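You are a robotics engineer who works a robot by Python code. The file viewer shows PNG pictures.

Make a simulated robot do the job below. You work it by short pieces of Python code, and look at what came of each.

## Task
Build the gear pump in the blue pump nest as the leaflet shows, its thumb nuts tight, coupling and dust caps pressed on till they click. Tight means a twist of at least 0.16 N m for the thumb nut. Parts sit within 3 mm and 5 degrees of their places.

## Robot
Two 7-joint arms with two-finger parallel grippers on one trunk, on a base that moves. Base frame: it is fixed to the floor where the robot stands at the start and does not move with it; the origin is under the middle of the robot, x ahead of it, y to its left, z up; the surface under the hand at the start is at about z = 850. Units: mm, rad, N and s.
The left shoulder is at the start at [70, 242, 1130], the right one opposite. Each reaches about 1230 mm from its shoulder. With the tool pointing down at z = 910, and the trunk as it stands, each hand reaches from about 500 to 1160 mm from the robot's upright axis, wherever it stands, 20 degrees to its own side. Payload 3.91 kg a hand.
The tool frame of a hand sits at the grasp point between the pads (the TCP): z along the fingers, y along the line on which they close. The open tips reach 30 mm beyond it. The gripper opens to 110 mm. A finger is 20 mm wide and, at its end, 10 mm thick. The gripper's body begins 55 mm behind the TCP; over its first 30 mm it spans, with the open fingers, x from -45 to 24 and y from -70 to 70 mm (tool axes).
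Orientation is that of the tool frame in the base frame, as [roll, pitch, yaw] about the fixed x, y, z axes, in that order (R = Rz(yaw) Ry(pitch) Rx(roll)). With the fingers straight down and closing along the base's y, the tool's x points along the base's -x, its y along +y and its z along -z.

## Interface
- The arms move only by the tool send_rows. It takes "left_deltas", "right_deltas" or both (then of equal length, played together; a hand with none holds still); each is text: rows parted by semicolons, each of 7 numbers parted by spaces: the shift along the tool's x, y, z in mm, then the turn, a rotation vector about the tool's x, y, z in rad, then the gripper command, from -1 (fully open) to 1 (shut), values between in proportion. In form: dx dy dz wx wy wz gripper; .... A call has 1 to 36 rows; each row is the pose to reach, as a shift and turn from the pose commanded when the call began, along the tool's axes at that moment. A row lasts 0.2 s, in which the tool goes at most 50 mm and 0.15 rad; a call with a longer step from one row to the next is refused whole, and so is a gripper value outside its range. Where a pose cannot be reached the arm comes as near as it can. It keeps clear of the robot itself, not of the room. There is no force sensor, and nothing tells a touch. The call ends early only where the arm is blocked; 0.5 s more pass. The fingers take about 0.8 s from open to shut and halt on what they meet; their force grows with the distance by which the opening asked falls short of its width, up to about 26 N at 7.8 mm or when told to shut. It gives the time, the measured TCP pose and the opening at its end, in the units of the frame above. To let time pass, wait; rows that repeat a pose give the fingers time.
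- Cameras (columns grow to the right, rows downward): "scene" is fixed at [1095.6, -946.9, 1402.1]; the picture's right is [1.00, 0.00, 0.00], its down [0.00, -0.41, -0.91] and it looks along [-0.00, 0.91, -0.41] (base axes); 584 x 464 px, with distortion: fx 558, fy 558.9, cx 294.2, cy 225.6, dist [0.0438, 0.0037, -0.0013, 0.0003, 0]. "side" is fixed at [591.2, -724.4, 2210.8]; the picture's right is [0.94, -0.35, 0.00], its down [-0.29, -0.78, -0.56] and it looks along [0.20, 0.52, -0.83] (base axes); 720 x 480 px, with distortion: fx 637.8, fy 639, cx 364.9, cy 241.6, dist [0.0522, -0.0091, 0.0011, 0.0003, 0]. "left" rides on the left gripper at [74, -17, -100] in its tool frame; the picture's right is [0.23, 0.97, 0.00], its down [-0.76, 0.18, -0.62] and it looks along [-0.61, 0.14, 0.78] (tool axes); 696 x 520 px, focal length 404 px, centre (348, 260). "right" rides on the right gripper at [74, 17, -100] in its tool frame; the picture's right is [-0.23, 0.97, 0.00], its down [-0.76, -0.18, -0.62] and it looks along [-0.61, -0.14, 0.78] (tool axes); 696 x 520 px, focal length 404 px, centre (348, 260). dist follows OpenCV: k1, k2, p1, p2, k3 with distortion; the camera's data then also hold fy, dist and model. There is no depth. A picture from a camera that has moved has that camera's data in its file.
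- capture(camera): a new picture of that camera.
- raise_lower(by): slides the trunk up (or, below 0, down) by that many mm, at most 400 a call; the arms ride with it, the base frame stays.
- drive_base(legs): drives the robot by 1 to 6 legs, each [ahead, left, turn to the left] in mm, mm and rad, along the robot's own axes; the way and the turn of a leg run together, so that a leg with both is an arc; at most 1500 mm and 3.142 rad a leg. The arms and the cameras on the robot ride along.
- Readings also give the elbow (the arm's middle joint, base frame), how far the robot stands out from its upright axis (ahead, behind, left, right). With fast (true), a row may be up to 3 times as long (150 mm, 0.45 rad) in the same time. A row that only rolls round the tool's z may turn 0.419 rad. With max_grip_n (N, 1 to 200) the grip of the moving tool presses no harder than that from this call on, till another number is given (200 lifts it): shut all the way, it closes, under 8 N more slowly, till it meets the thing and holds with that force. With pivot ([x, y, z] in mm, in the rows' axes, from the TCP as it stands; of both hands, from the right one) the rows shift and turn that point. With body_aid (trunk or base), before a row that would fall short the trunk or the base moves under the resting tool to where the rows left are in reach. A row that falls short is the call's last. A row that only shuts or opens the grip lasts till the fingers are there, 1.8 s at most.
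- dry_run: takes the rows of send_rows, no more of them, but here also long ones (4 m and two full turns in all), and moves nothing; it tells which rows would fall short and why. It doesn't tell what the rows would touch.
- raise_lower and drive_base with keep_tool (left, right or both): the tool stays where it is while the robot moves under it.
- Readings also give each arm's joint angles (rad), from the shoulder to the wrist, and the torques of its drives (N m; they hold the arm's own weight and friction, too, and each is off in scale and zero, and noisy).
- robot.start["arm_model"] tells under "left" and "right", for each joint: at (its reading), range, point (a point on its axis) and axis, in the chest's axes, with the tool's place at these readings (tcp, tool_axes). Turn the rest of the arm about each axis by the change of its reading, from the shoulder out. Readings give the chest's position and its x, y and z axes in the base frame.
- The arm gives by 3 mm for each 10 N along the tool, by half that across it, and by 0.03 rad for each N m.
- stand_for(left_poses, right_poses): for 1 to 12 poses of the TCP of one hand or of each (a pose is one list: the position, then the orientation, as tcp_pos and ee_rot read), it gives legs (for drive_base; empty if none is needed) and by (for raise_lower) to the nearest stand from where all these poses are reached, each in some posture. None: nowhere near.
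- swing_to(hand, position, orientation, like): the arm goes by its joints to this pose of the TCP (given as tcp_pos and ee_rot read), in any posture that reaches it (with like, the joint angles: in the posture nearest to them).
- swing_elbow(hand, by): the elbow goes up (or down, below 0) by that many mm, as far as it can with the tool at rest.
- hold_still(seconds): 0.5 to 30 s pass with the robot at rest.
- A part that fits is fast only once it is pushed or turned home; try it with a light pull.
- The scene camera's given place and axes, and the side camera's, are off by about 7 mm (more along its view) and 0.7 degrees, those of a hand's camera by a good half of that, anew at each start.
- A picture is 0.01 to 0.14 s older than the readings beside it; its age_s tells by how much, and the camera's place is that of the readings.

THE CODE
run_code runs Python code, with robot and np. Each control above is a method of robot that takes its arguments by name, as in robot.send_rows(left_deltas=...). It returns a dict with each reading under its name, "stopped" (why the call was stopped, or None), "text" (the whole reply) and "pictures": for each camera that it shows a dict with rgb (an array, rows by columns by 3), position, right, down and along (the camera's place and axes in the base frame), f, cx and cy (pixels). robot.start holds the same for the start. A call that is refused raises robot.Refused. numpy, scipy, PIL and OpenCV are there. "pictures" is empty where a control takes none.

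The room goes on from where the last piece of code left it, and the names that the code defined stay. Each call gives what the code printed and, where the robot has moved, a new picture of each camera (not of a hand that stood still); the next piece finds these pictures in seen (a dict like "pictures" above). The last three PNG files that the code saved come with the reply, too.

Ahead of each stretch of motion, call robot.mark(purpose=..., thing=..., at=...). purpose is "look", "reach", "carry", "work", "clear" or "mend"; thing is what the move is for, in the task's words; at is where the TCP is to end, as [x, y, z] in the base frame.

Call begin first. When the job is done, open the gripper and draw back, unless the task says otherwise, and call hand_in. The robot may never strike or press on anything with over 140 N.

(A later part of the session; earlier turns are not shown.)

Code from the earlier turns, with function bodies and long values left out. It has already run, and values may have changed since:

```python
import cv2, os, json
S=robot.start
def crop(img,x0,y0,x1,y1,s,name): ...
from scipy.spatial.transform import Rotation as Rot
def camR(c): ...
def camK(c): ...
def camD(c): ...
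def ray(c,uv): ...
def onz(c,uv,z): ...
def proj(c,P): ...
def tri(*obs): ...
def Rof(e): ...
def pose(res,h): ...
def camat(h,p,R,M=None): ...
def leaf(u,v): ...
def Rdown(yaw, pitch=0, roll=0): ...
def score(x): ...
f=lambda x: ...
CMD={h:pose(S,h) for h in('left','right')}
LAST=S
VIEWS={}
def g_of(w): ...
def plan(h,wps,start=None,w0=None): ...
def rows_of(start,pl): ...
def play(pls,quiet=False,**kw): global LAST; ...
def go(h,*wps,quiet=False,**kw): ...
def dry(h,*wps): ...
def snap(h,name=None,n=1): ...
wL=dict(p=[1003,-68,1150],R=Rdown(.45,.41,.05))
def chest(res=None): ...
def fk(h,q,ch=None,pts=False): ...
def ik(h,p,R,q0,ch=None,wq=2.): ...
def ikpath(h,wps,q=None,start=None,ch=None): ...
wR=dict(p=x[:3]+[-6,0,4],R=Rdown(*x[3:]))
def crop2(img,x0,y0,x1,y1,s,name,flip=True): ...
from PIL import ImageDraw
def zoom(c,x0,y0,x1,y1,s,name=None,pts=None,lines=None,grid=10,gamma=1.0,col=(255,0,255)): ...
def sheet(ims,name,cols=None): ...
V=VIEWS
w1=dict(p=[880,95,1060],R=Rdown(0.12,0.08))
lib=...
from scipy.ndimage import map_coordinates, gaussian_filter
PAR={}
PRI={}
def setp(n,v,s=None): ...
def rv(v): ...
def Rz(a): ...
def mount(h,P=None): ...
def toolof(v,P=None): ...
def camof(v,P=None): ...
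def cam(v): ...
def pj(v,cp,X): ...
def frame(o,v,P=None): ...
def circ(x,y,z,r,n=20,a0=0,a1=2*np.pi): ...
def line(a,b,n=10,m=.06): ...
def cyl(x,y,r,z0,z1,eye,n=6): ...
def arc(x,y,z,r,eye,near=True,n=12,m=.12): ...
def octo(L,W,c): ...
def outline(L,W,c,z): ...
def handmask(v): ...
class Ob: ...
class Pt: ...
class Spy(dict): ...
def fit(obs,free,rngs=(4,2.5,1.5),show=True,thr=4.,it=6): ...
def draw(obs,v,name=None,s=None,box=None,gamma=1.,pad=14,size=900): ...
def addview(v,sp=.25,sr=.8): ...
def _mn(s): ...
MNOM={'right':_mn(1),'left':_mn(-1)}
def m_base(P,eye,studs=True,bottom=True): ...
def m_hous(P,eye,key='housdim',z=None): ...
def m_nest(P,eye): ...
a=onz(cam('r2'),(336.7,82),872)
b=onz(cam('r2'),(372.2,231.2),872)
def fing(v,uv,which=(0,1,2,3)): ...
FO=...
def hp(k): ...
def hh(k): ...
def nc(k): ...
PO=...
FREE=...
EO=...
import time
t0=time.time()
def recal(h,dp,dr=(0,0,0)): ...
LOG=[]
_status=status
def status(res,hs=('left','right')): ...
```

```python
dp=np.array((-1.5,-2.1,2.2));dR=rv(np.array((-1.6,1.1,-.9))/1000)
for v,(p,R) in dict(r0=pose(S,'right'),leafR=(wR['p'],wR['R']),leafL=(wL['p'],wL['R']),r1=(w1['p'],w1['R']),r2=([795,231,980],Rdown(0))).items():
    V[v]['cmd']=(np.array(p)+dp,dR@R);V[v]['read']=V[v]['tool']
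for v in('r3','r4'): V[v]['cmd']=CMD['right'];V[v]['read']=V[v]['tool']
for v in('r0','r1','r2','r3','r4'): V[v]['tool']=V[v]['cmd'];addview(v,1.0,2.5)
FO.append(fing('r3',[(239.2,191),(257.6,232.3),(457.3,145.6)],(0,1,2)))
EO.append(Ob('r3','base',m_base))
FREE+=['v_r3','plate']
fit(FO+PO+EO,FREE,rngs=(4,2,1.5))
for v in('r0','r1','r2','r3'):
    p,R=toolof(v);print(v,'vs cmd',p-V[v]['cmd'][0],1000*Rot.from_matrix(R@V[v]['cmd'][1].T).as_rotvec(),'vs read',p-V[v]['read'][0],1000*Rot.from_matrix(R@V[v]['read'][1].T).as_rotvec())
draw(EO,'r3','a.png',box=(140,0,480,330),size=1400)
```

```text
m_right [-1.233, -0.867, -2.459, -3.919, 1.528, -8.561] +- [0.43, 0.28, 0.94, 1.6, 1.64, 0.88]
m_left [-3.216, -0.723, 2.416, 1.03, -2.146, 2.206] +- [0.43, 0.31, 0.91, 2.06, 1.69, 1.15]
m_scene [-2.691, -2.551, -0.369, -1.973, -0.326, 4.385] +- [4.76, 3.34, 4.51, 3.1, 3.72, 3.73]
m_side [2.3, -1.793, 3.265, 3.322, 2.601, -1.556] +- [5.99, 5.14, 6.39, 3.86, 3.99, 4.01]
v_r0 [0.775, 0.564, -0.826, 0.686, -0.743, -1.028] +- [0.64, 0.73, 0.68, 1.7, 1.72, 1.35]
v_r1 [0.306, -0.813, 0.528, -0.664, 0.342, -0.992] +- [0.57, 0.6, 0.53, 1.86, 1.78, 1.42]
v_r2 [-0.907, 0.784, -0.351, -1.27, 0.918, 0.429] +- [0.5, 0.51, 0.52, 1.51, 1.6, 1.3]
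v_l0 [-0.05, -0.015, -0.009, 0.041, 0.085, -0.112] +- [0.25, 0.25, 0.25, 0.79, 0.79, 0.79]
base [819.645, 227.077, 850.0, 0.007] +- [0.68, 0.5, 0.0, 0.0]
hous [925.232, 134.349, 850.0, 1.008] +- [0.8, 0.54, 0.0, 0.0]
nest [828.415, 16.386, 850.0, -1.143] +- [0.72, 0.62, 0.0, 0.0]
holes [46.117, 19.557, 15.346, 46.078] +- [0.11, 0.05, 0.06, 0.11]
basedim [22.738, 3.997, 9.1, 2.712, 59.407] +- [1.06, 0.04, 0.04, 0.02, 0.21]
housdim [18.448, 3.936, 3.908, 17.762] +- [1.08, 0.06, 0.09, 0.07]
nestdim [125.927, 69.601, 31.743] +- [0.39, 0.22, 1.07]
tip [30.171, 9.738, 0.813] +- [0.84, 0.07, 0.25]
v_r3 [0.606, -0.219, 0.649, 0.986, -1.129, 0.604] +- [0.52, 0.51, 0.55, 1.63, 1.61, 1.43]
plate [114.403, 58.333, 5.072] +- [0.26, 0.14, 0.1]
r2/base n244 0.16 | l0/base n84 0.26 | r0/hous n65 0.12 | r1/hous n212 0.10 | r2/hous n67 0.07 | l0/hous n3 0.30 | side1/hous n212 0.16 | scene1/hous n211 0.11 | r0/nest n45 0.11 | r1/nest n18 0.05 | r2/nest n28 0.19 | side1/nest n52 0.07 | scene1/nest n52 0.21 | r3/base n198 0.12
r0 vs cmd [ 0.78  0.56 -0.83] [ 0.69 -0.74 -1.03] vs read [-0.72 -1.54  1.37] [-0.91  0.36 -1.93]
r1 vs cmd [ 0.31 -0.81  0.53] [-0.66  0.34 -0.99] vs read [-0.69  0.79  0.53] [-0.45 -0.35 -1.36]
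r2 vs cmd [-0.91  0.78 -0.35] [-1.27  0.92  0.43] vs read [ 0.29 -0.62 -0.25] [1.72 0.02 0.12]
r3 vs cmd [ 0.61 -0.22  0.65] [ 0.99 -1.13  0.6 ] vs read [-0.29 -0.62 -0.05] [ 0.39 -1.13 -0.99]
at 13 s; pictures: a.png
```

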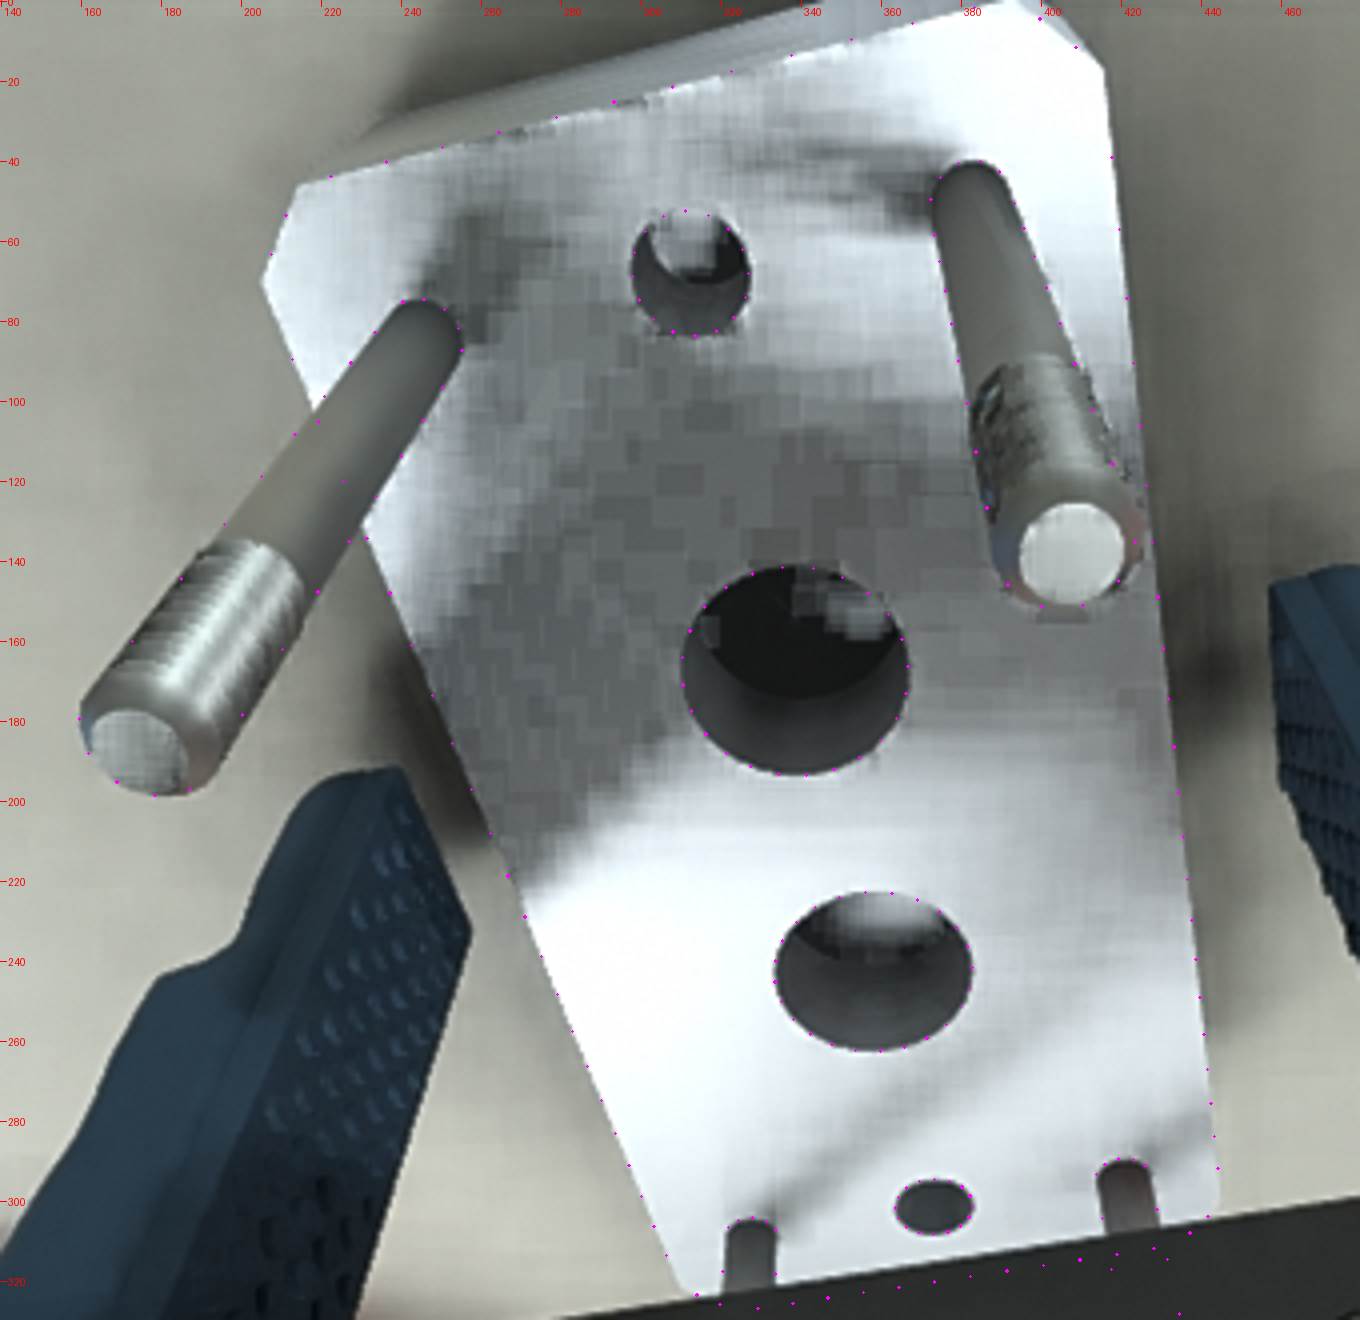

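```python
def blend(a,b,k=.5):
    return a[0]+(b[0]-a[0])*k,rv(Rot.from_matrix(b[1]@a[1].T).as_rotvec()*k)@a[1]
for v in('r0','r1','r2','r3','r4','leafR','leafL'): V[v]['tool']=blend(V[v]['cmd'],V[v]['read']);addview(v,.6,1.5)
addview('l0',1,2)
def snap(h,name=None,n=2):
    ims=[]
    for i in range(n):
        r=robot.capture(camera=h);ims.append(r['pictures'][h]['rgb'].astype(np.float32))
    c=dict(r['pictures'][h]);c['rgb']=np.mean(ims,0).round().astype(np.uint8);c['hand']=h
    if h in('left','right'):
        c['read']=pose(LAST,h);c['cmd']=CMD[h];c['tool']=blend(c['cmd'],c['read']);c['w']=LAST[h+'_grip_width']
    if name:
        VIEWS[name]=c
        if h in('left','right'): addview(name,.6,1.5)
    return c
F=np.diag([-1.,1,-1])
def inhand(o,v,name=None,sig=(3,3,3,.05,15,15)):
    p,R=frame(o,v);tp,tR=toolof(v);Q=tR@F;a=Q.T@(p-tp);M=Q.T@R
    yaw=np.arctan2(M[1,0],M[0,0]);t=Rot.from_matrix(M@Rz(-yaw)).as_rotvec()*1000
    setp(name or 'T:'+o,[*a,yaw,t[0],t[1]],sig)
def tool_for(T,p,yaw,tilt=True):
    a=PAR[T];M=Rz(a[3])
    if tilt and len(a)>4: M=rv([a[4]/1000,a[5]/1000,0])@M
    Q=Rz(yaw)@M.T
    return np.array(p,float)-Q@a[:3],Q@F
fit(FO+PO+EO,FREE,rngs=(1.5,),show=['m_right','base','nest','tip'])
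inhand('base','r3');print(PAR['T:base'])
o4=Ob('r4','T:base',m_base);fit([o4],['T:base'])
n=PAR['nest'];p,R=tool_for('T:base',[n[0],n[1],898],n[3]);print(p)
robot.mark(purpose='carry',thing='pump base',at=[float(p[0]),float(p[1]),921.])
p0=CMD['right'][0]
res=go('right',dict(p=p0+[0,0,35],v=25),dict(p=p0+[1,-30,65],R=Rdown(-.15)),dict(p=p+[0,25,18],R=Rdown(-1.03)),dict(p=p,R=R,v=20,hold=1))
c=snap('right','r5',3);snap('scene','scene5',3);snap('side','side5',3)
o5=Ob('r5','T:base',m_base);n5=Ob('r5','nest',m_nest)
draw([o5,n5],'r5','a.png',box=(140,0,500,330),size=1400)
```

```text
m_right [-1.253, -0.695, -2.427, -4.243, 0.512, -8.732] +- [0.42, 0.22, 0.92, 1.29, 1.27, 0.81]
base [819.701, 227.191, 850.0, 0.007] +- [0.54, 0.35, 0.0, 0.0]
nest [828.477, 16.686, 850.0, -1.143] +- [0.58, 0.43, 0.0, 0.0]
basedim [22.698, 3.951, 9.067, 2.676, 59.344] +- [1.0, 0.04, 0.04, 0.02, 0.21]
nestdim [125.794, 69.566, 31.847] +- [0.35, 0.2, 1.01]
tip [30.128, 9.736, 0.799] +- [0.84, 0.07, 0.25]
r2/base n245 0.15 | l0/base n84 0.22 | r0/hous n67 0.10 | r1/hous n212 0.10 | r2/hous n67 0.07 | l0/hous n3 0.25 | side1/hous n212 0.16 | scene1/hous n211 0.11 | r0/nest n45 0.12 | r1/nest n17 0.06 | r2/nest n29 0.18 | side1/nest n52 0.07 | scene1/nest n52 0.21 | r3/base n183 0.18
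[ -1.09   0.   -40.08  -0.     0.93   0.65]
T:base [-1.211, 0.013, -39.213, -0.001, -1.248, -0.616] +- [0.05, 0.05, 0.08, 0.0, 1.27, 0.95]
r4/T:base n175 0.19
[828.93  15.54 937.21]
right t=15.9 pos [828.5  16.9 935.5] err [-0.43  1.36 -1.71] rot err mrad [1.4  2.67 2.67] w 58.0 q [ 1.49  0.41 -1.45  1.56 -1.65  1.65 -0.86]
at 16 s; pictures: scene, right, side, a.png
```

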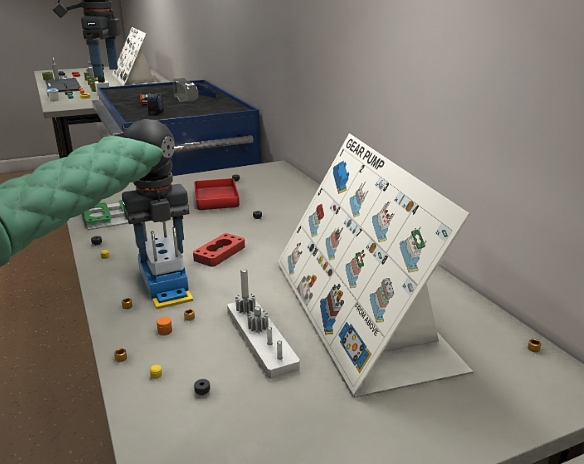

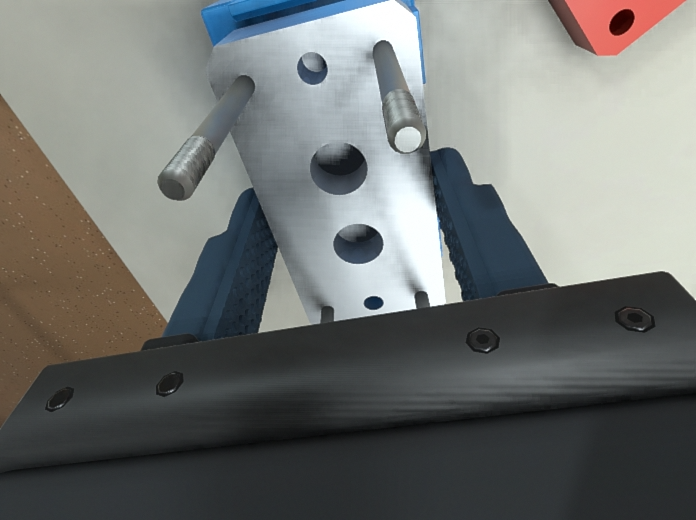

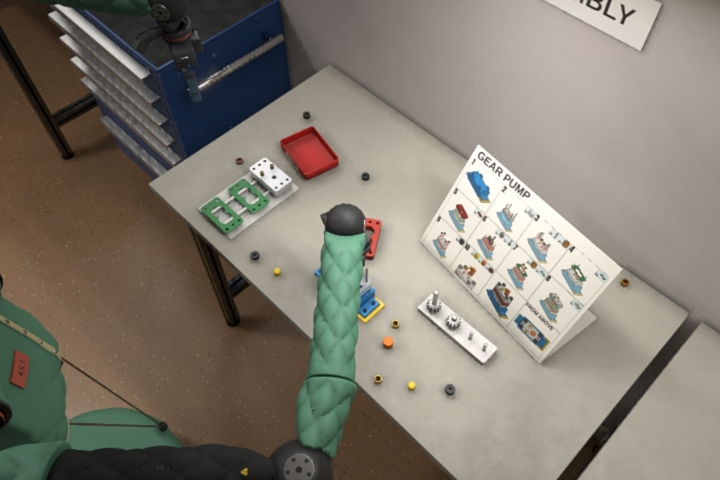

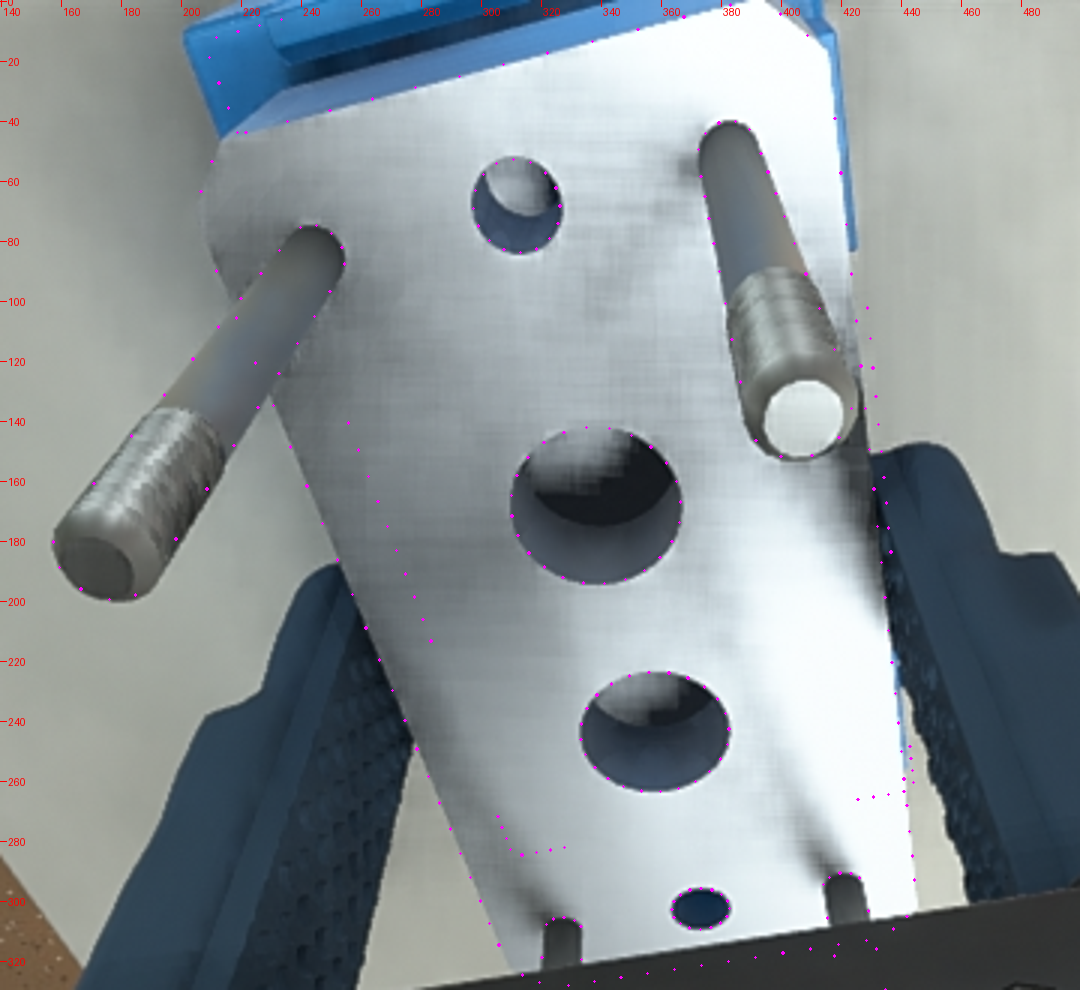

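```python
def loc(o,X,v=None):
    p,R=frame(o,v);return (np.array(X)-p)@R
for v,uvs in dict(r0=[(437.5,148),(459.5,134),(461,136.5),(440,150.7),(470.7,198),(491.5,186.7),(493.5,190),(473.3,202.2),(477.5,138),(481,136.3),(497,174.5),(365.3,209),(368,207)],r2=[(41,183.5),(115.3,235.8),(38.5,186.5)]).items():
    for uv in uvs: print(v,uv,loc('nest',onz(cam(v),uv,890)))
sheet([zoom(V['r5'],190,0,310,70,10),zoom(V['r5'],370,0,490,100,8)],'a.png',1)
sheet([zoom(V['scene5'],125,215,205,315,8),zoom(V['r2'],0,110,180,330,4)],'b.png')
```

```text
r0 (437.5, 148) [-27.13 -33.81  40.  ]
r0 (459.5, 134) [-48.99 -33.5   40.  ]
r0 (461, 136.5) [-48.98 -30.66  40.  ]
r0 (440, 150.7) [-27.66 -30.19  40.  ]
r0 (470.7, 198) [-27.54  31.1   40.  ]
r0 (491.5, 186.7) [-49.1   31.83  40.  ]
r0 (493.5, 190) [-49.11  36.32  40.  ]
r0 (473.3, 202.2) [-27.43  36.96  40.  ]
r0 (477.5, 138) [-59.98 -20.6   40.  ]
r0 (481, 136.3) [-63.14 -20.16  40.  ]
r0 (497, 174.5) [-58.74  22.99  40.  ]
r0 (365.3, 209) [ 62.32 -21.01  40.  ]
r0 (368, 207) [ 58.81 -21.28  40.  ]
r2 (41, 183.5) [-58.27 -21.55  40.  ]
r2 (115.3, 235.8) [-59.58  22.58  40.  ]
r2 (38.5, 186.5) [-55.39 -21.46  40.  ]
at 16 s; pictures: a.png, b.png
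```

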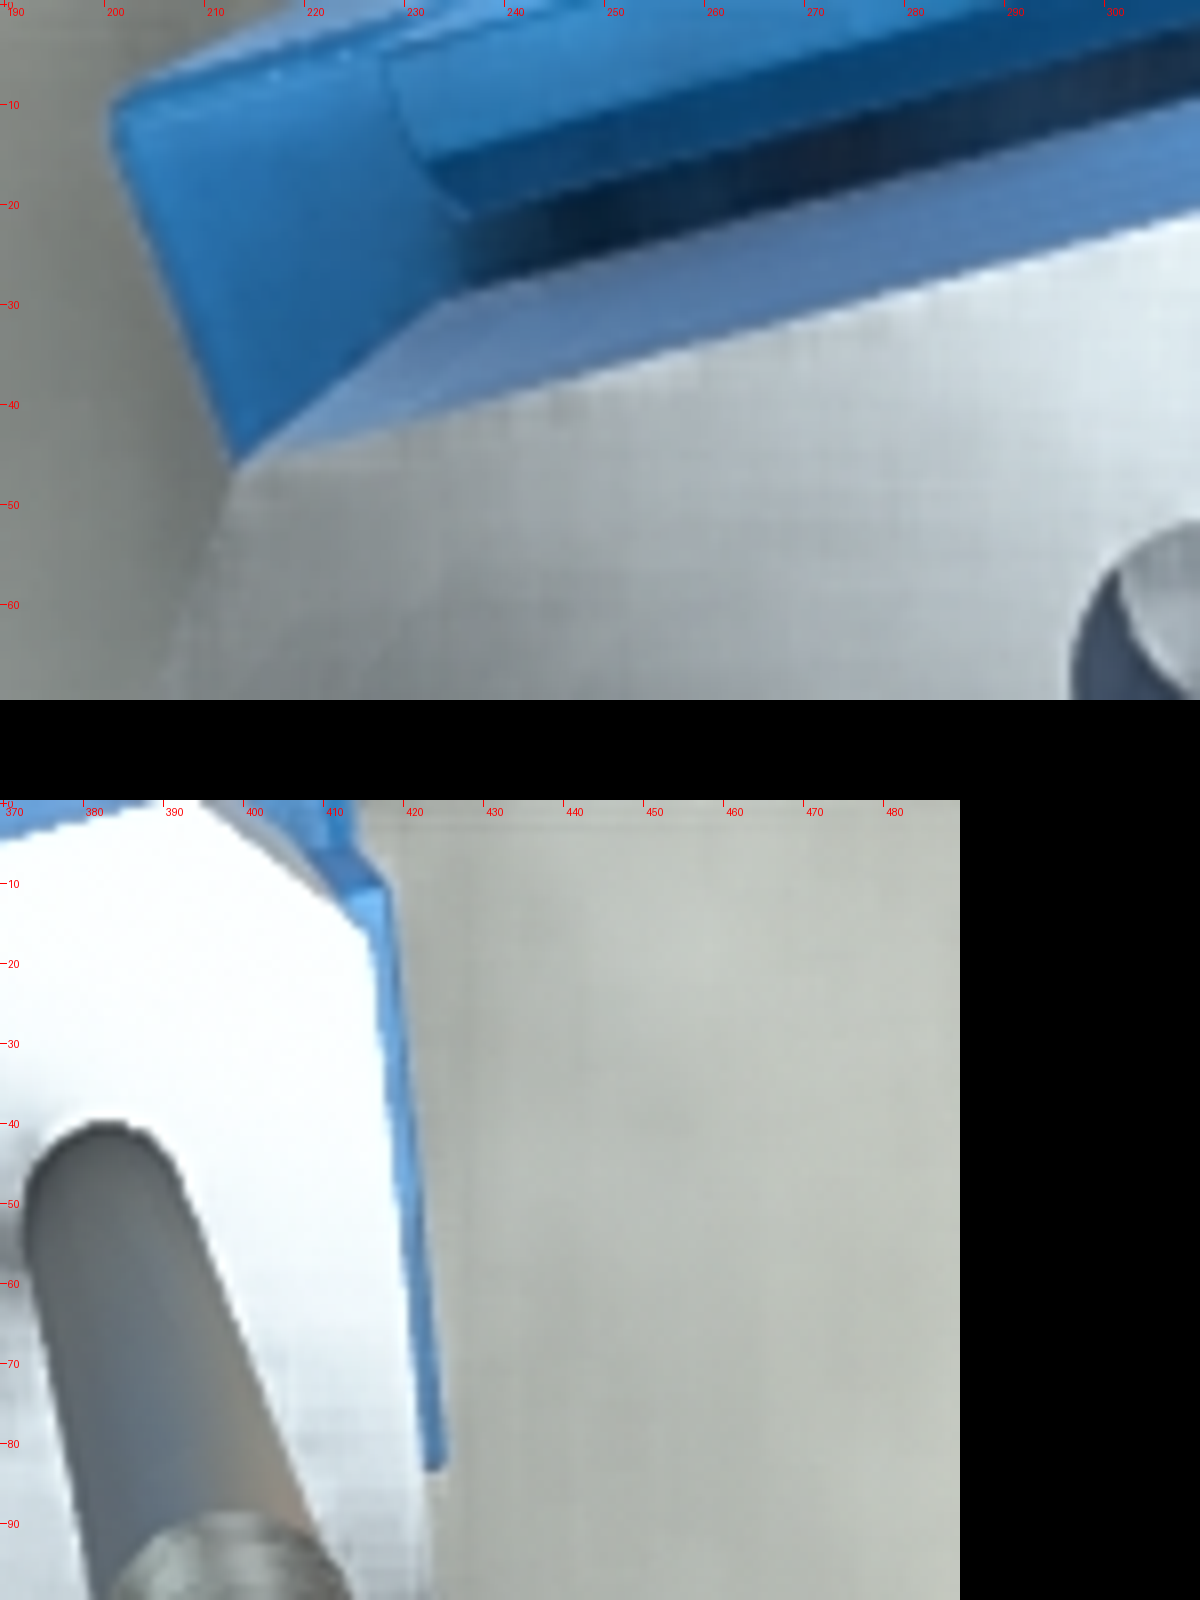

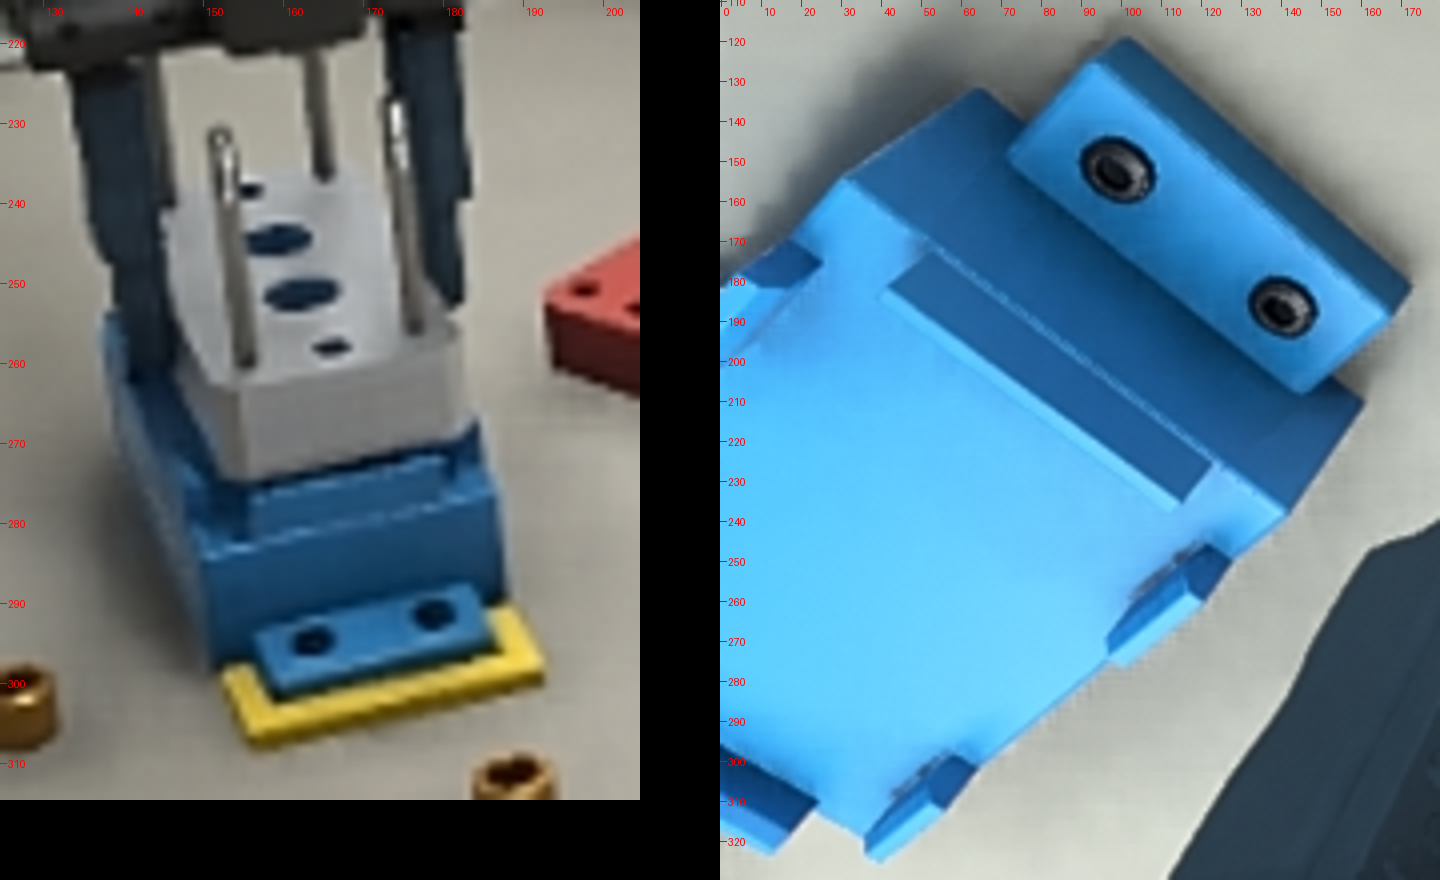

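```python
_toolof=toolof
def toolof(v,P=None): return _toolof(VIEWS[v].get('tv',v),P)
V['scene5']['tv']='r5';V['side5']['tv']='r5'
setp('tabs',[27.5,49,21.7,10],[1,1,1,1.5])
def tb(L):
    def fn(P):
        a,b,H=P['nestdim'][0]/2,P['nestdim'][1]/2,P['nestdim'][2];x0,x1,y1,h=P['tabs']
        return [eval(e,dict(a=a,b=b,H=H,x0=x0,x1=x1,y1=y1,h=h)) for e in L]
    return fn
NP=[Pt('r5','nest',tb(['-a,-b,H','-x1,b,H+h','-x0,b,H+h']),[(200.0,10),(418.3,10),(425.4,83.2)],.6),
    Pt('r2','nest',tb(['-a,-b,H','-a,b,H','-a,-y1,H+h','-a,y1,H+h','-x0,b,H+h','x1,b,H+h']),[(30.8,153.7),(141.5,238),(41.3,181),(115.3,235.6),(100.3,276.7),(39.8,325.4)],.7),
    Pt('r0','nest',tb(['-x0,-b,H+h','-x1,-b,H+h','-x0,b,H+h','-x1,b,H+h','x1,b,H+h','x0,b,H+h']),[(437.5,148),(459.5,134),(473.3,202.2),(493.5,190),(406.5,240),(424.5,229.5)],.7)]
fit(FO+PO+EO+NP,FREE+['v_r5','tabs'],rngs=(0,),show=['m_right','nest','v_r','tabs'])
h5=Ob('r5','hous',m_hous);s5=Ob('scene5','T:base',m_base)
EO+=[h5,s5,o5,o4]
FREE+=['v_r5','tabs','T:base']
fit(FO+PO+EO+NP,FREE,rngs=(4,2,1.5))
for o in NP: print(o.res(PAR,camof(o.v))*o.sig)
p,R=frame('T:base','r5');print('base in nest frame',loc('nest',p),np.arctan2(R[1,0],R[0,0])-PAR['nest'][3])
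sheet([draw(EO,'r5',box=(540,0,696,70),s=5),draw(EO,'scene5',box=(125,215,205,315),s=8)],'a.png')
```

```text
m_right [-1.058, -0.581, -2.774, -3.706, 0.07, -8.454] +- [0.38, 0.21, 0.89, 1.25, 1.25, 0.8]
v_r0 [0.093, 0.253, -0.119, 0.439, -0.18, -0.656] +- [0.43, 0.45, 0.45, 1.14, 1.16, 0.91]
v_r1 [-0.5, 0.262, 0.366, 0.421, 0.727, -0.559] +- [0.35, 0.37, 0.34, 1.24, 1.22, 0.97]
v_r2 [-0.491, 0.207, -0.435, 0.375, 0.549, 0.444] +- [0.32, 0.33, 0.33, 1.07, 1.12, 0.86]
nest [827.453, 17.092, 850.0, -1.144] +- [0.44, 0.38, 0.0, 0.0]
nestdim [125.773, 69.409, 32.6] +- [0.33, 0.18, 0.96]
v_r3 [-0.149, -0.302, 0.359, -1.023, -0.747, -0.561] +- [0.32, 0.34, 0.36, 1.18, 1.15, 1.02]
v_r5 [1.215, -0.359, -0.239, -0.23, -0.441, 0.106] +- [0.4, 0.38, 0.46, 1.49, 1.48, 1.42]
tabs [27.041, 48.9, 21.919, 11.17] +- [0.23, 0.22, 0.23, 0.27]
r1/hous n212 0.11 | r2/hous n67 0.06 | l0/hous n3 0.22 | side1/hous n212 0.16 | scene1/hous n211 0.10 | r0/nest n45 0.14 | r1/nest n17 0.10 | r2/nest n29 0.24 | side1/nest n52 0.07 | scene1/nest n52 0.22 | r3/base n183 0.18 | r5/nest n6 0.11 | r2/nest n12 0.20 | r0/nest n12 0.21
m_right [-0.955, -0.747, -2.8, -4.029, 1.153, -8.179] +- [0.36, 0.2, 0.88, 1.12, 1.18, 0.79]
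m_left [-2.787, -0.912, 2.296, -0.783, -1.671, 1.987] +- [0.49, 0.45, 0.89, 2.99, 2.61, 1.29]
m_scene [-8.251, -0.092, -3.62, 0.413, 2.913, 3.505] +- [2.95, 2.61, 3.25, 2.23, 2.35, 2.72]
m_side [2.996, 0.148, 2.199, 2.964, 1.955, -0.553] +- [5.94, 4.96, 6.31, 3.84, 3.97, 3.83]
v_r0 [0.084, 0.161, -0.14, 0.303, 0.103, -0.889] +- [0.43, 0.45, 0.45, 1.11, 1.15, 0.88]
v_r1 [-0.495, 0.238, 0.359, 0.444, 0.687, -0.619] +- [0.35, 0.37, 0.33, 1.23, 1.22, 0.94]
v_r2 [-0.512, 0.268, -0.357, 0.028, 0.531, 0.132] +- [0.31, 0.33, 0.32, 1.04, 1.11, 0.84]
v_l0 [-0.573, -0.275, -0.137, 0.235, 0.275, -0.45] +- [0.82, 0.82, 0.92, 1.86, 1.89, 1.84]
base [818.918, 227.343, 850.0, 0.006] +- [0.44, 0.33, 0.0, 0.0]
hous [924.216, 134.767, 850.0, 1.008] +- [0.51, 0.34, 0.0, 0.0]
nest [827.515, 17.155, 850.0, -1.144] +- [0.43, 0.37, 0.0, 0.0]
holes [45.99, 19.5, 15.304, 45.973] +- [0.08, 0.04, 0.04, 0.09]
basedim [23.551, 4.049, 9.108, 2.723, 59.265] +- [0.96, 0.03, 0.03, 0.01, 0.16]
housdim [19.293, 3.991, 3.9, 17.722] +- [0.97, 0.05, 0.09, 0.06]
nestdim [125.82, 69.391, 32.601] +- [0.31, 0.17, 0.95]
tip [30.313, 9.774, 0.993] +- [0.83, 0.06, 0.21]
v_r3 [-0.096, -0.268, 0.446, 0.765, -0.724, -0.034] +- [0.32, 0.33, 0.34, 1.12, 1.11, 1.0]
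plate [114.078, 58.143, 5.011] +- [0.2, 0.11, 0.07]
v_r5 [1.248, -0.297, -0.365, -0.986, 0.567, 0.241] +- [0.39, 0.37, 0.36, 1.38, 1.33, 1.15]
tabs [27.066, 48.92, 21.914, 11.186] +- [0.21, 0.19, 0.23, 0.27]
T:base [-1.688, 0.098, -39.493, -0.001, -0.934, 1.061] +- [0.34, 0.09, 0.34, 0.0, 1.27, 1.21]
scene1/hous n211 0.12 | r0/nest n45 0.16 | r1/nest n18 0.18 | r2/nest n31 0.22 | side1/nest n52 0.07 | scene1/nest n52 0.20 | r3/base n197 0.12 | r5/hous n27 0.16 | scene5/T:base n226 0.19 | r5/T:base n177 0.16 | r4/T:base n178 0.12 | r5/nest n6 0.24 | r2/nest n12 0.26 | r0/nest n12 0.19
[ 0.39  0.26  0.23 -0.07  0.31 -0.14]
[-0.52 -0.04  0.47  0.27 -0.09 -0.15 -0.03 -0.4   0.38 -0.25  0.29  0.06]
[ 0.1   0.48  0.15  0.08 -0.53  0.09  0.12  0.34  0.2   0.18  0.25  0.32]
base in nest frame [ 0.4   1.79 46.5 ] 0.0015109217805917563
at 16 s; pictures: a.png
```

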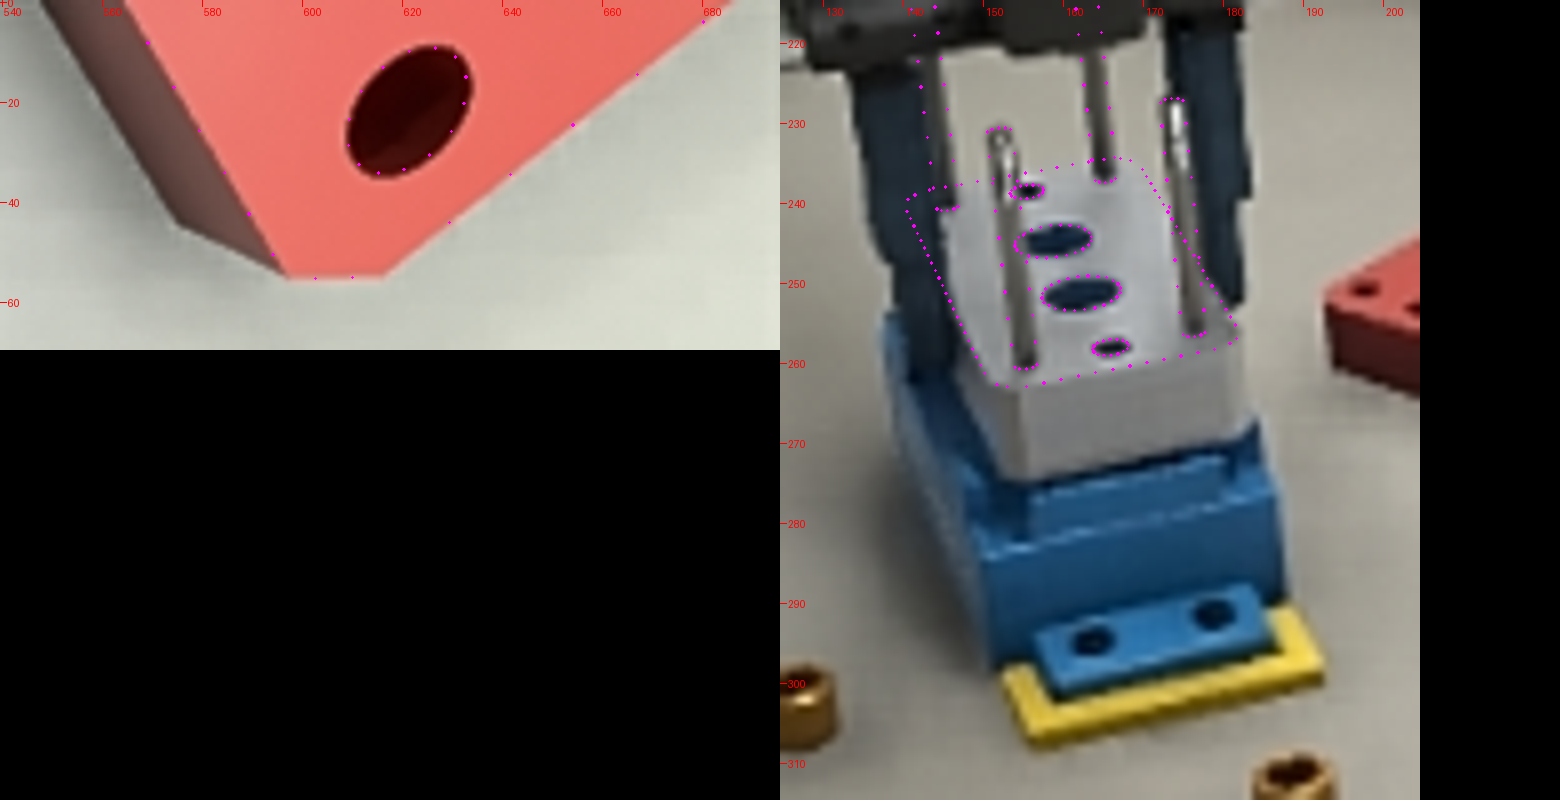

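```python
RN=Rz(PAR['nest'][3]);p0,R0=CMD['right']
p1=p0+RN@[-.4,-1.8,-2];R1=Rz(-.0015)@R0
res=go('right',dict(p=p1,R=R1,n=1),dict(p=p1+[0,0,-14],v=6,hold=1))
c=snap('right','r6',2);snap('scene','scene6',3);V['scene6']['tv']='r6'
print(LOG[-2][5],LOG[-1][5])
setp('T:base6',PAR['T:base'],(3,3,3,.05,30,30));o6=Ob('r6','T:base6',m_base);fit([o6],['T:base6'])
sheet([zoom(V['r6'],140,0,500,330,2),zoom(V['scene6'],125,215,205,315,8)],'a.png')
```

```text
right t=17.2 pos [827.9  15.3 923.7] err [0.77 0.14 2.49] rot err mrad [1.9  1.59 4.17] w 58.1 q [ 1.48  0.41 -1.46  1.57 -1.66  1.64 -0.86]
[56.46 -0.78 25.41  2.14  0.2   0.43  0.1 ] [50.48 -0.41 21.33  2.45  0.35  0.89  0.17]
T:base6 [-1.668, 0.088, -39.5, -0.001, -1.075, -1.935] +- [0.05, 0.04, 0.08, 0.0, 1.1, 0.85]
r6/T:base6 n175 0.14
at 17 s; pictures: scene, right, side, a.png
```

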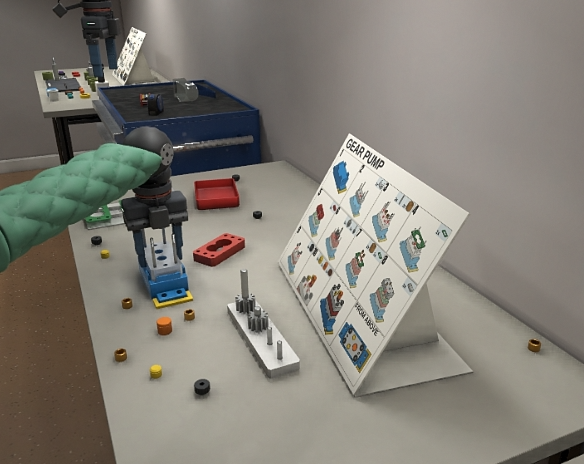

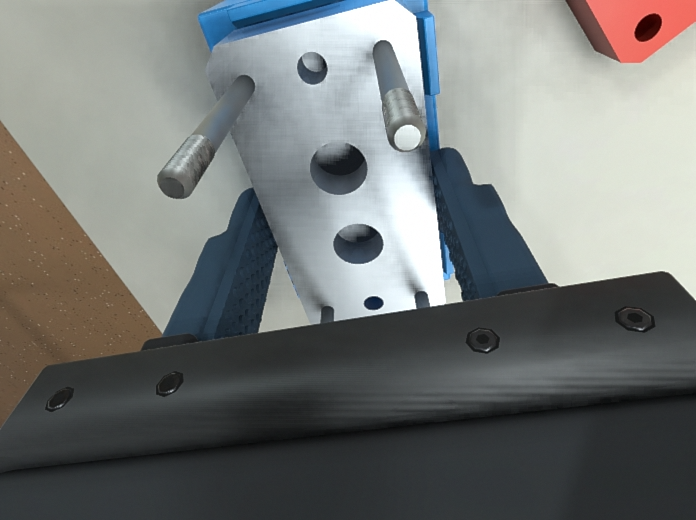

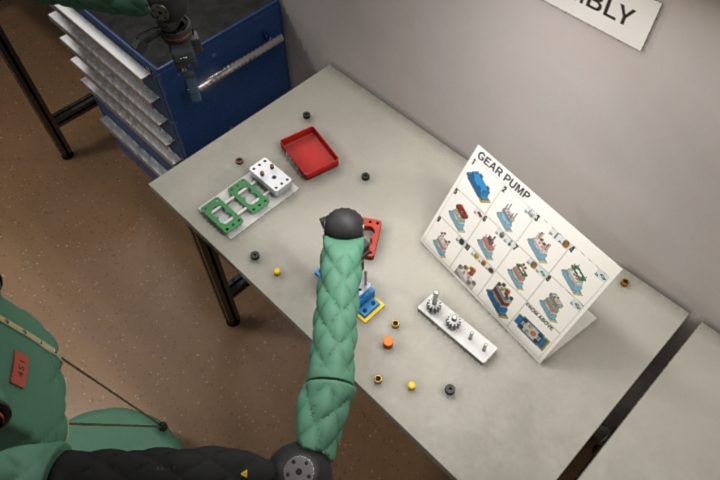

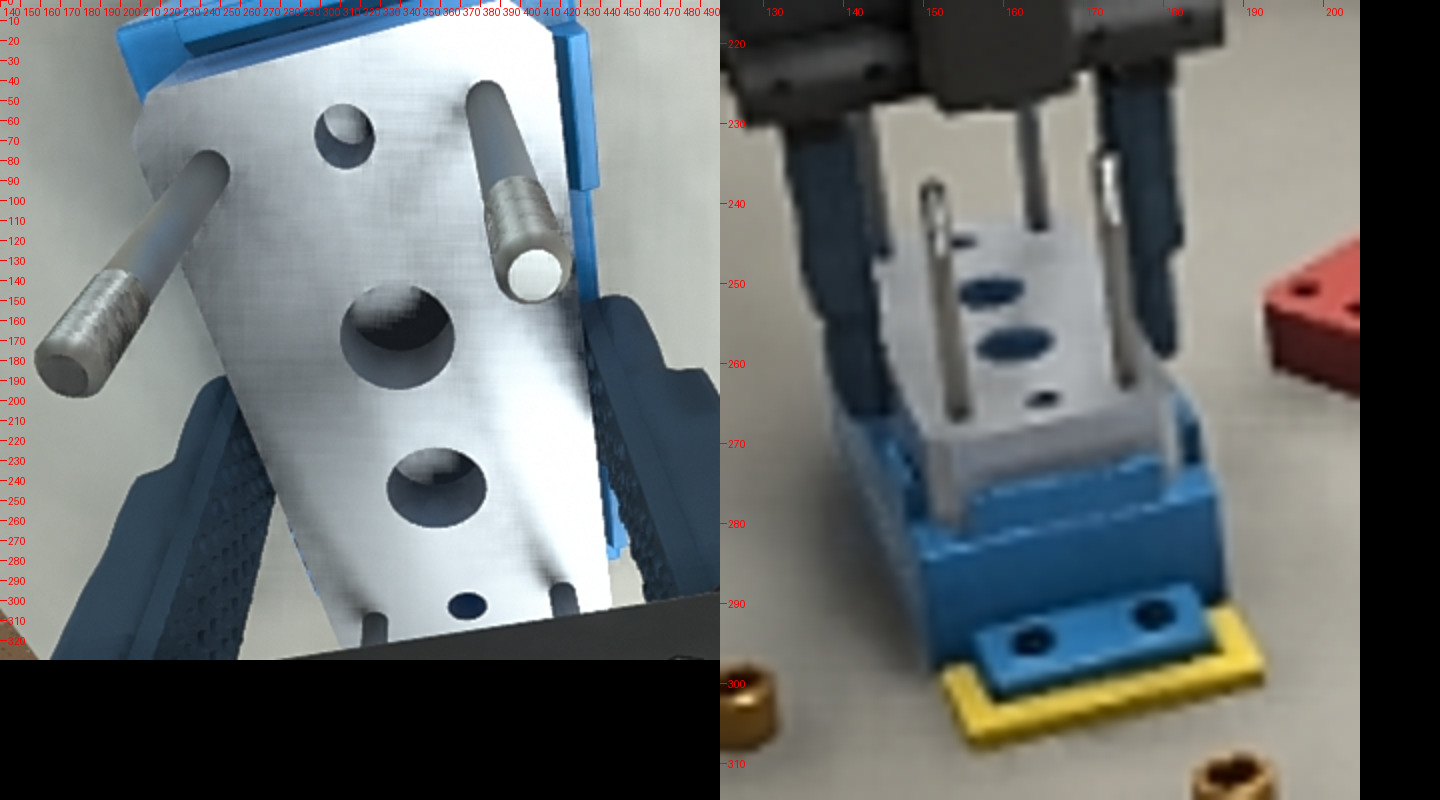

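```python
def m_basebot(P,eye):
    L,W,c=P['plate'];o=octo(L,W,c);out=[];z=P['zt'][0]-850
    for i in range(8):
        a,b=o[i],o[(i+1)%8];nrm=np.array([b[1]-a[1],a[0]-b[0]])
        if nrm@(eye[:2]-a)/np.linalg.norm(nrm)>10: out.append(line((*a,z),(*b,z),[10,2,16,2][i%4],[.05,.3][i%2]))
    return out
setp('zt',[851.5],3)
eb=[Ob('r2','base',m_basebot),Ob('r0','base',m_basebot),Ob('r1','hous',m_basebot),Ob('r5','hous',m_basebot),Ob('r0','hous',m_basebot),Ob('r2','hous',m_basebot),Ob('scene1','base',m_basebot),Ob('scene1','hous',m_basebot)]
for o in eb: setp('zt',[851.5],3);fit([o],['zt'],rngs=(2,1.5),show=False,thr=3);print(o.v,o.o,PAR['zt'])
fit(eb,['zt'],rngs=(2,1.5),thr=3)
h6=Ob('r6','hous',m_hous);s6=Ob('scene6','T:base6',m_base)
fit([h6,s6,o6],['v_r6','T:base6'],rngs=(6,3,2))
p,R=frame('T:base6','r6');print('base in nest frame',loc('nest',p),np.arctan2(R[1,0],R[0,0])-PAR['nest'][3],R[:,2]*1000)
draw([Ob('r6','nest',m_nest),Pt('r6','nest',tb(['-a,-b,H','-x1,b,H+h','-x0,b,H+h','x1,b,H+h','-a,-y1,H+h']),np.zeros((5,2)))],'r6','a.png',box=(180,0,480,300),size=1300)
```

```text
r2 base [850.5]
r0 base [849.45]
r1 hous [849.97]
r5 hous [849.8]
r0 hous [850.04]
r2 hous [849.64]
scene1 base [848.78]
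scene1 hous [849.42]
zt [849.535] +- [0.14]
r2/base n6 0.05 | r0/base n20 0.14 | r1/hous n28 0.12 | r5/hous n5 0.12 | r0/hous n11 0.21 | r2/hous n13 0.08 | scene1/base n30 0.29 | scene1/hous n30 0.07
v_r6 [-0.004, -0.049, 0.307, 0.885, -1.686, -0.736] +- [0.13, 0.14, 0.17, 1.29, 1.22, 1.31]
T:base6 [-1.649, 0.089, -39.536, -0.001, -0.655, -2.177] +- [0.05, 0.04, 0.07, 0.0, 1.08, 0.83]
r6/hous n26 0.32 | scene6/T:base6 n238 0.23 | r6/T:base6 n176 0.14
base in nest frame [ 0.07 -0.62 33.23] -0.00023433235080361214 [  -2.08   -0.66 1000.  ]
at 17 s; pictures: a.png
```

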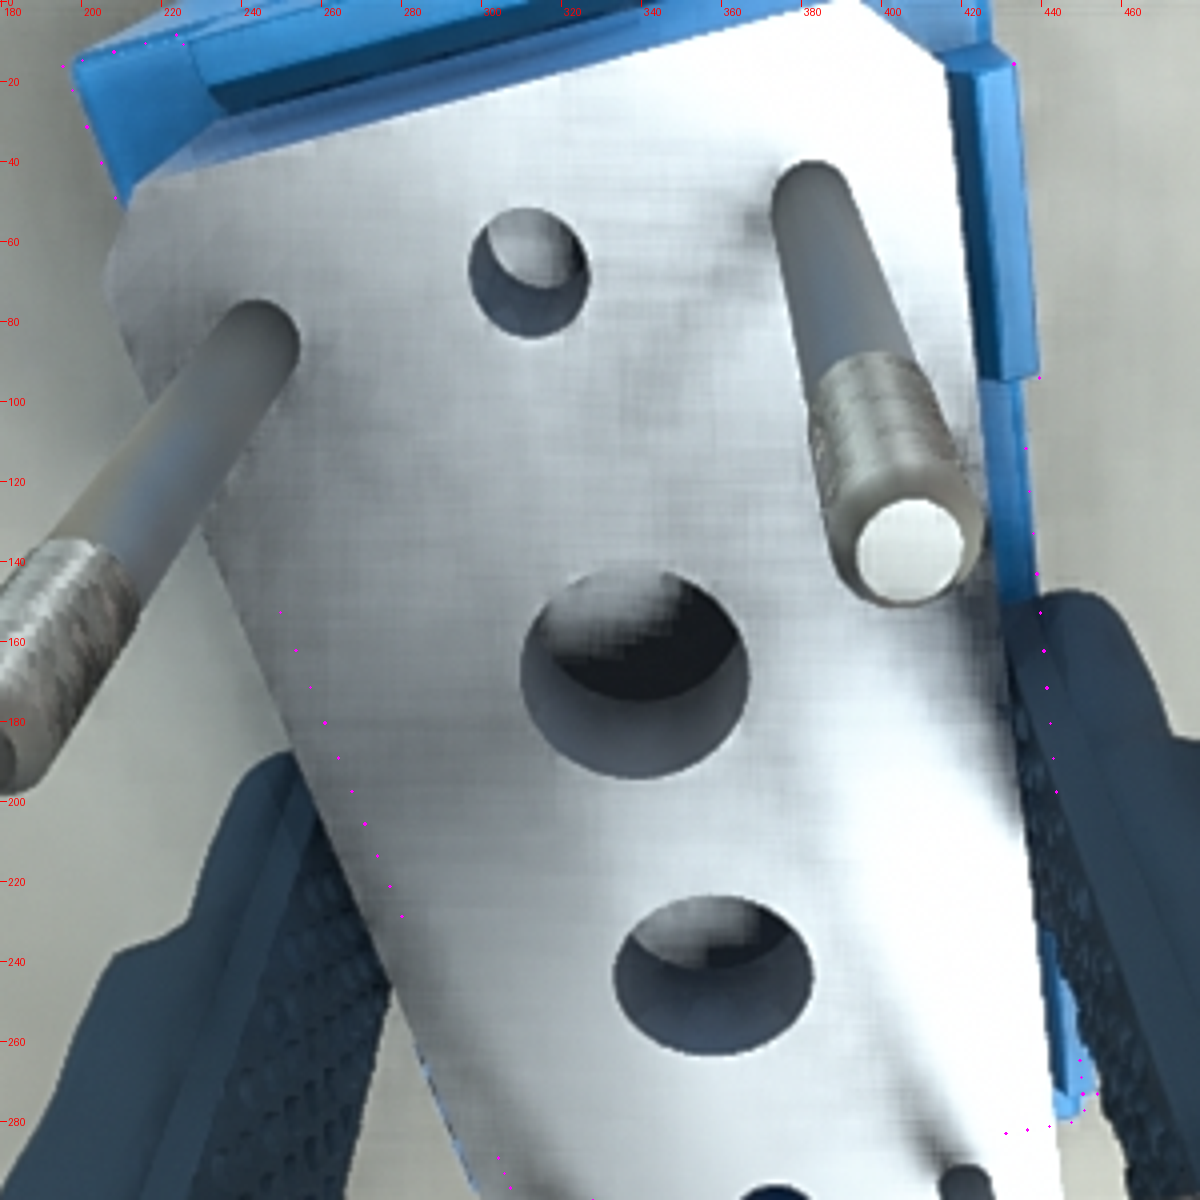

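```python
sheet([zoom(V['r1'],0,170,185,315,6),zoom(V['scene1'],220,262,305,385,7)],'a.png')
print(tri((cam('scene1'),(270,327.5)),(cam('side1'),(471.8,332.5)),(cam('r1'),(46,288))))
print(tri((cam('scene1'),(279.6,341.5)),(cam('side1'),(486,344.3)),(cam('r1'),(21.5,302))))
zoom(V['side'+'5'],410,280,505,370,10,'b.png')
```

```text
(array([1048.34, -212.95,  894.21]), [0.7, 0.5, 0.8])
(array([1064.85, -249.71,  894.  ]), [1.0, 1.1, 0.9])
at 17 s; pictures: b.png
```

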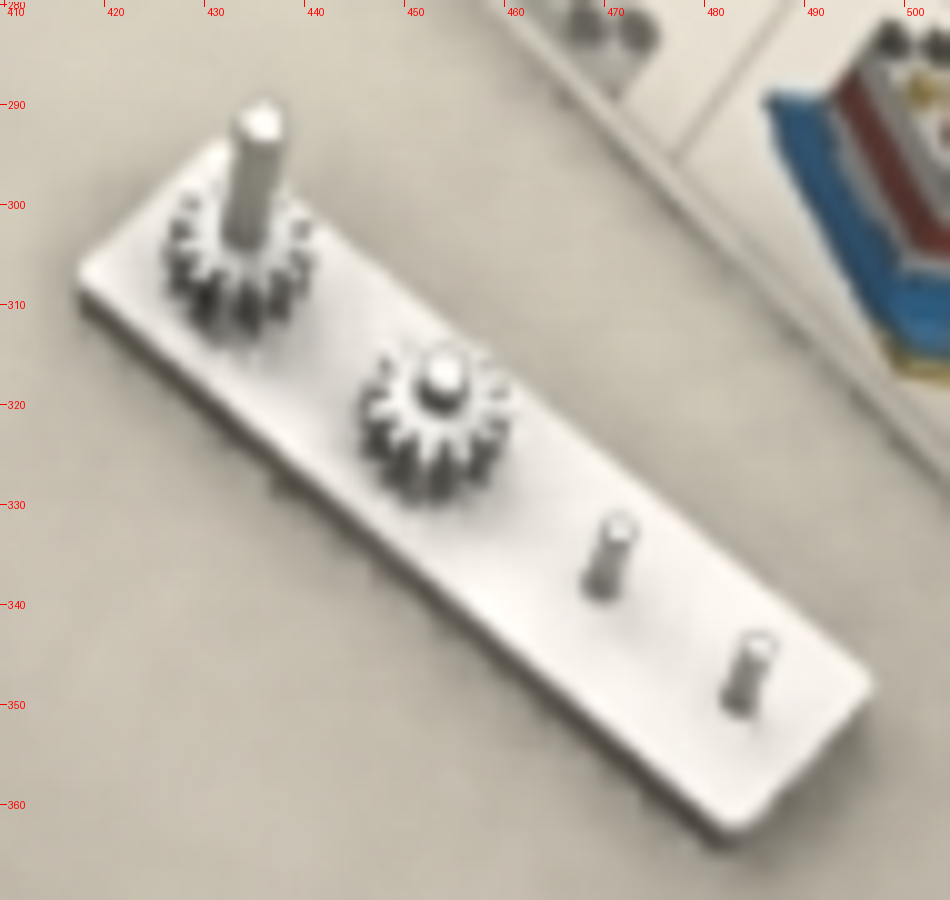

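```python
p0,R0=CMD['right']
robot.mark(purpose='clear',thing='pump base',at=[float(p0[0]),float(p0[1]),1010.])
res=go('right',dict(p=p0+[0,0,1.5],w=74,n=2,hold=1),dict(p=p0+[0,0,90],v=35))
c=snap('right','r7',3);snap('scene','scene7',3)
robot.mark(purpose='reach',thing='dowel pin',at=[1048.,-213.,910.])
yp=-0.55
pp=np.array([1048.3,-213,965])+Rz(yp)@[-12,0,0]
res=go('right',dict(p=[930,-85,1020],R=Rdown(-.85),w=50),dict(p=pp+[-15,15,30],R=Rdown(yp),w=30),dict(p=pp,v=25))
c=snap('right','r8',3);snap('scene','scene8',4);snap('side','side8',4)
zoom(V['r7'],200,0,480,260,5,'a.png');zoom(V['r8'],220,0,520,260,5,'b.png')
```

```text
right t=19.4 pos [ 826.6   16.1 1010.8] err [-0.53  0.94 -0.41] rot err mrad [1.4  2.67 4.17] w 73.9 q [ 1.56  0.41 -1.41  1.56 -1.58  1.72 -0.85]
right t=21.7 pos [1039.1 -207.9  965.4] err [ 1.03 -1.17  0.4 ] rot err mrad [4.63 0.68 1.4 ] w 29.7 q [ 1.55  0.42 -1.45  0.95 -1.65  1.65 -2.07]
at 22 s; pictures: scene, right, side, a.png, b.png
```

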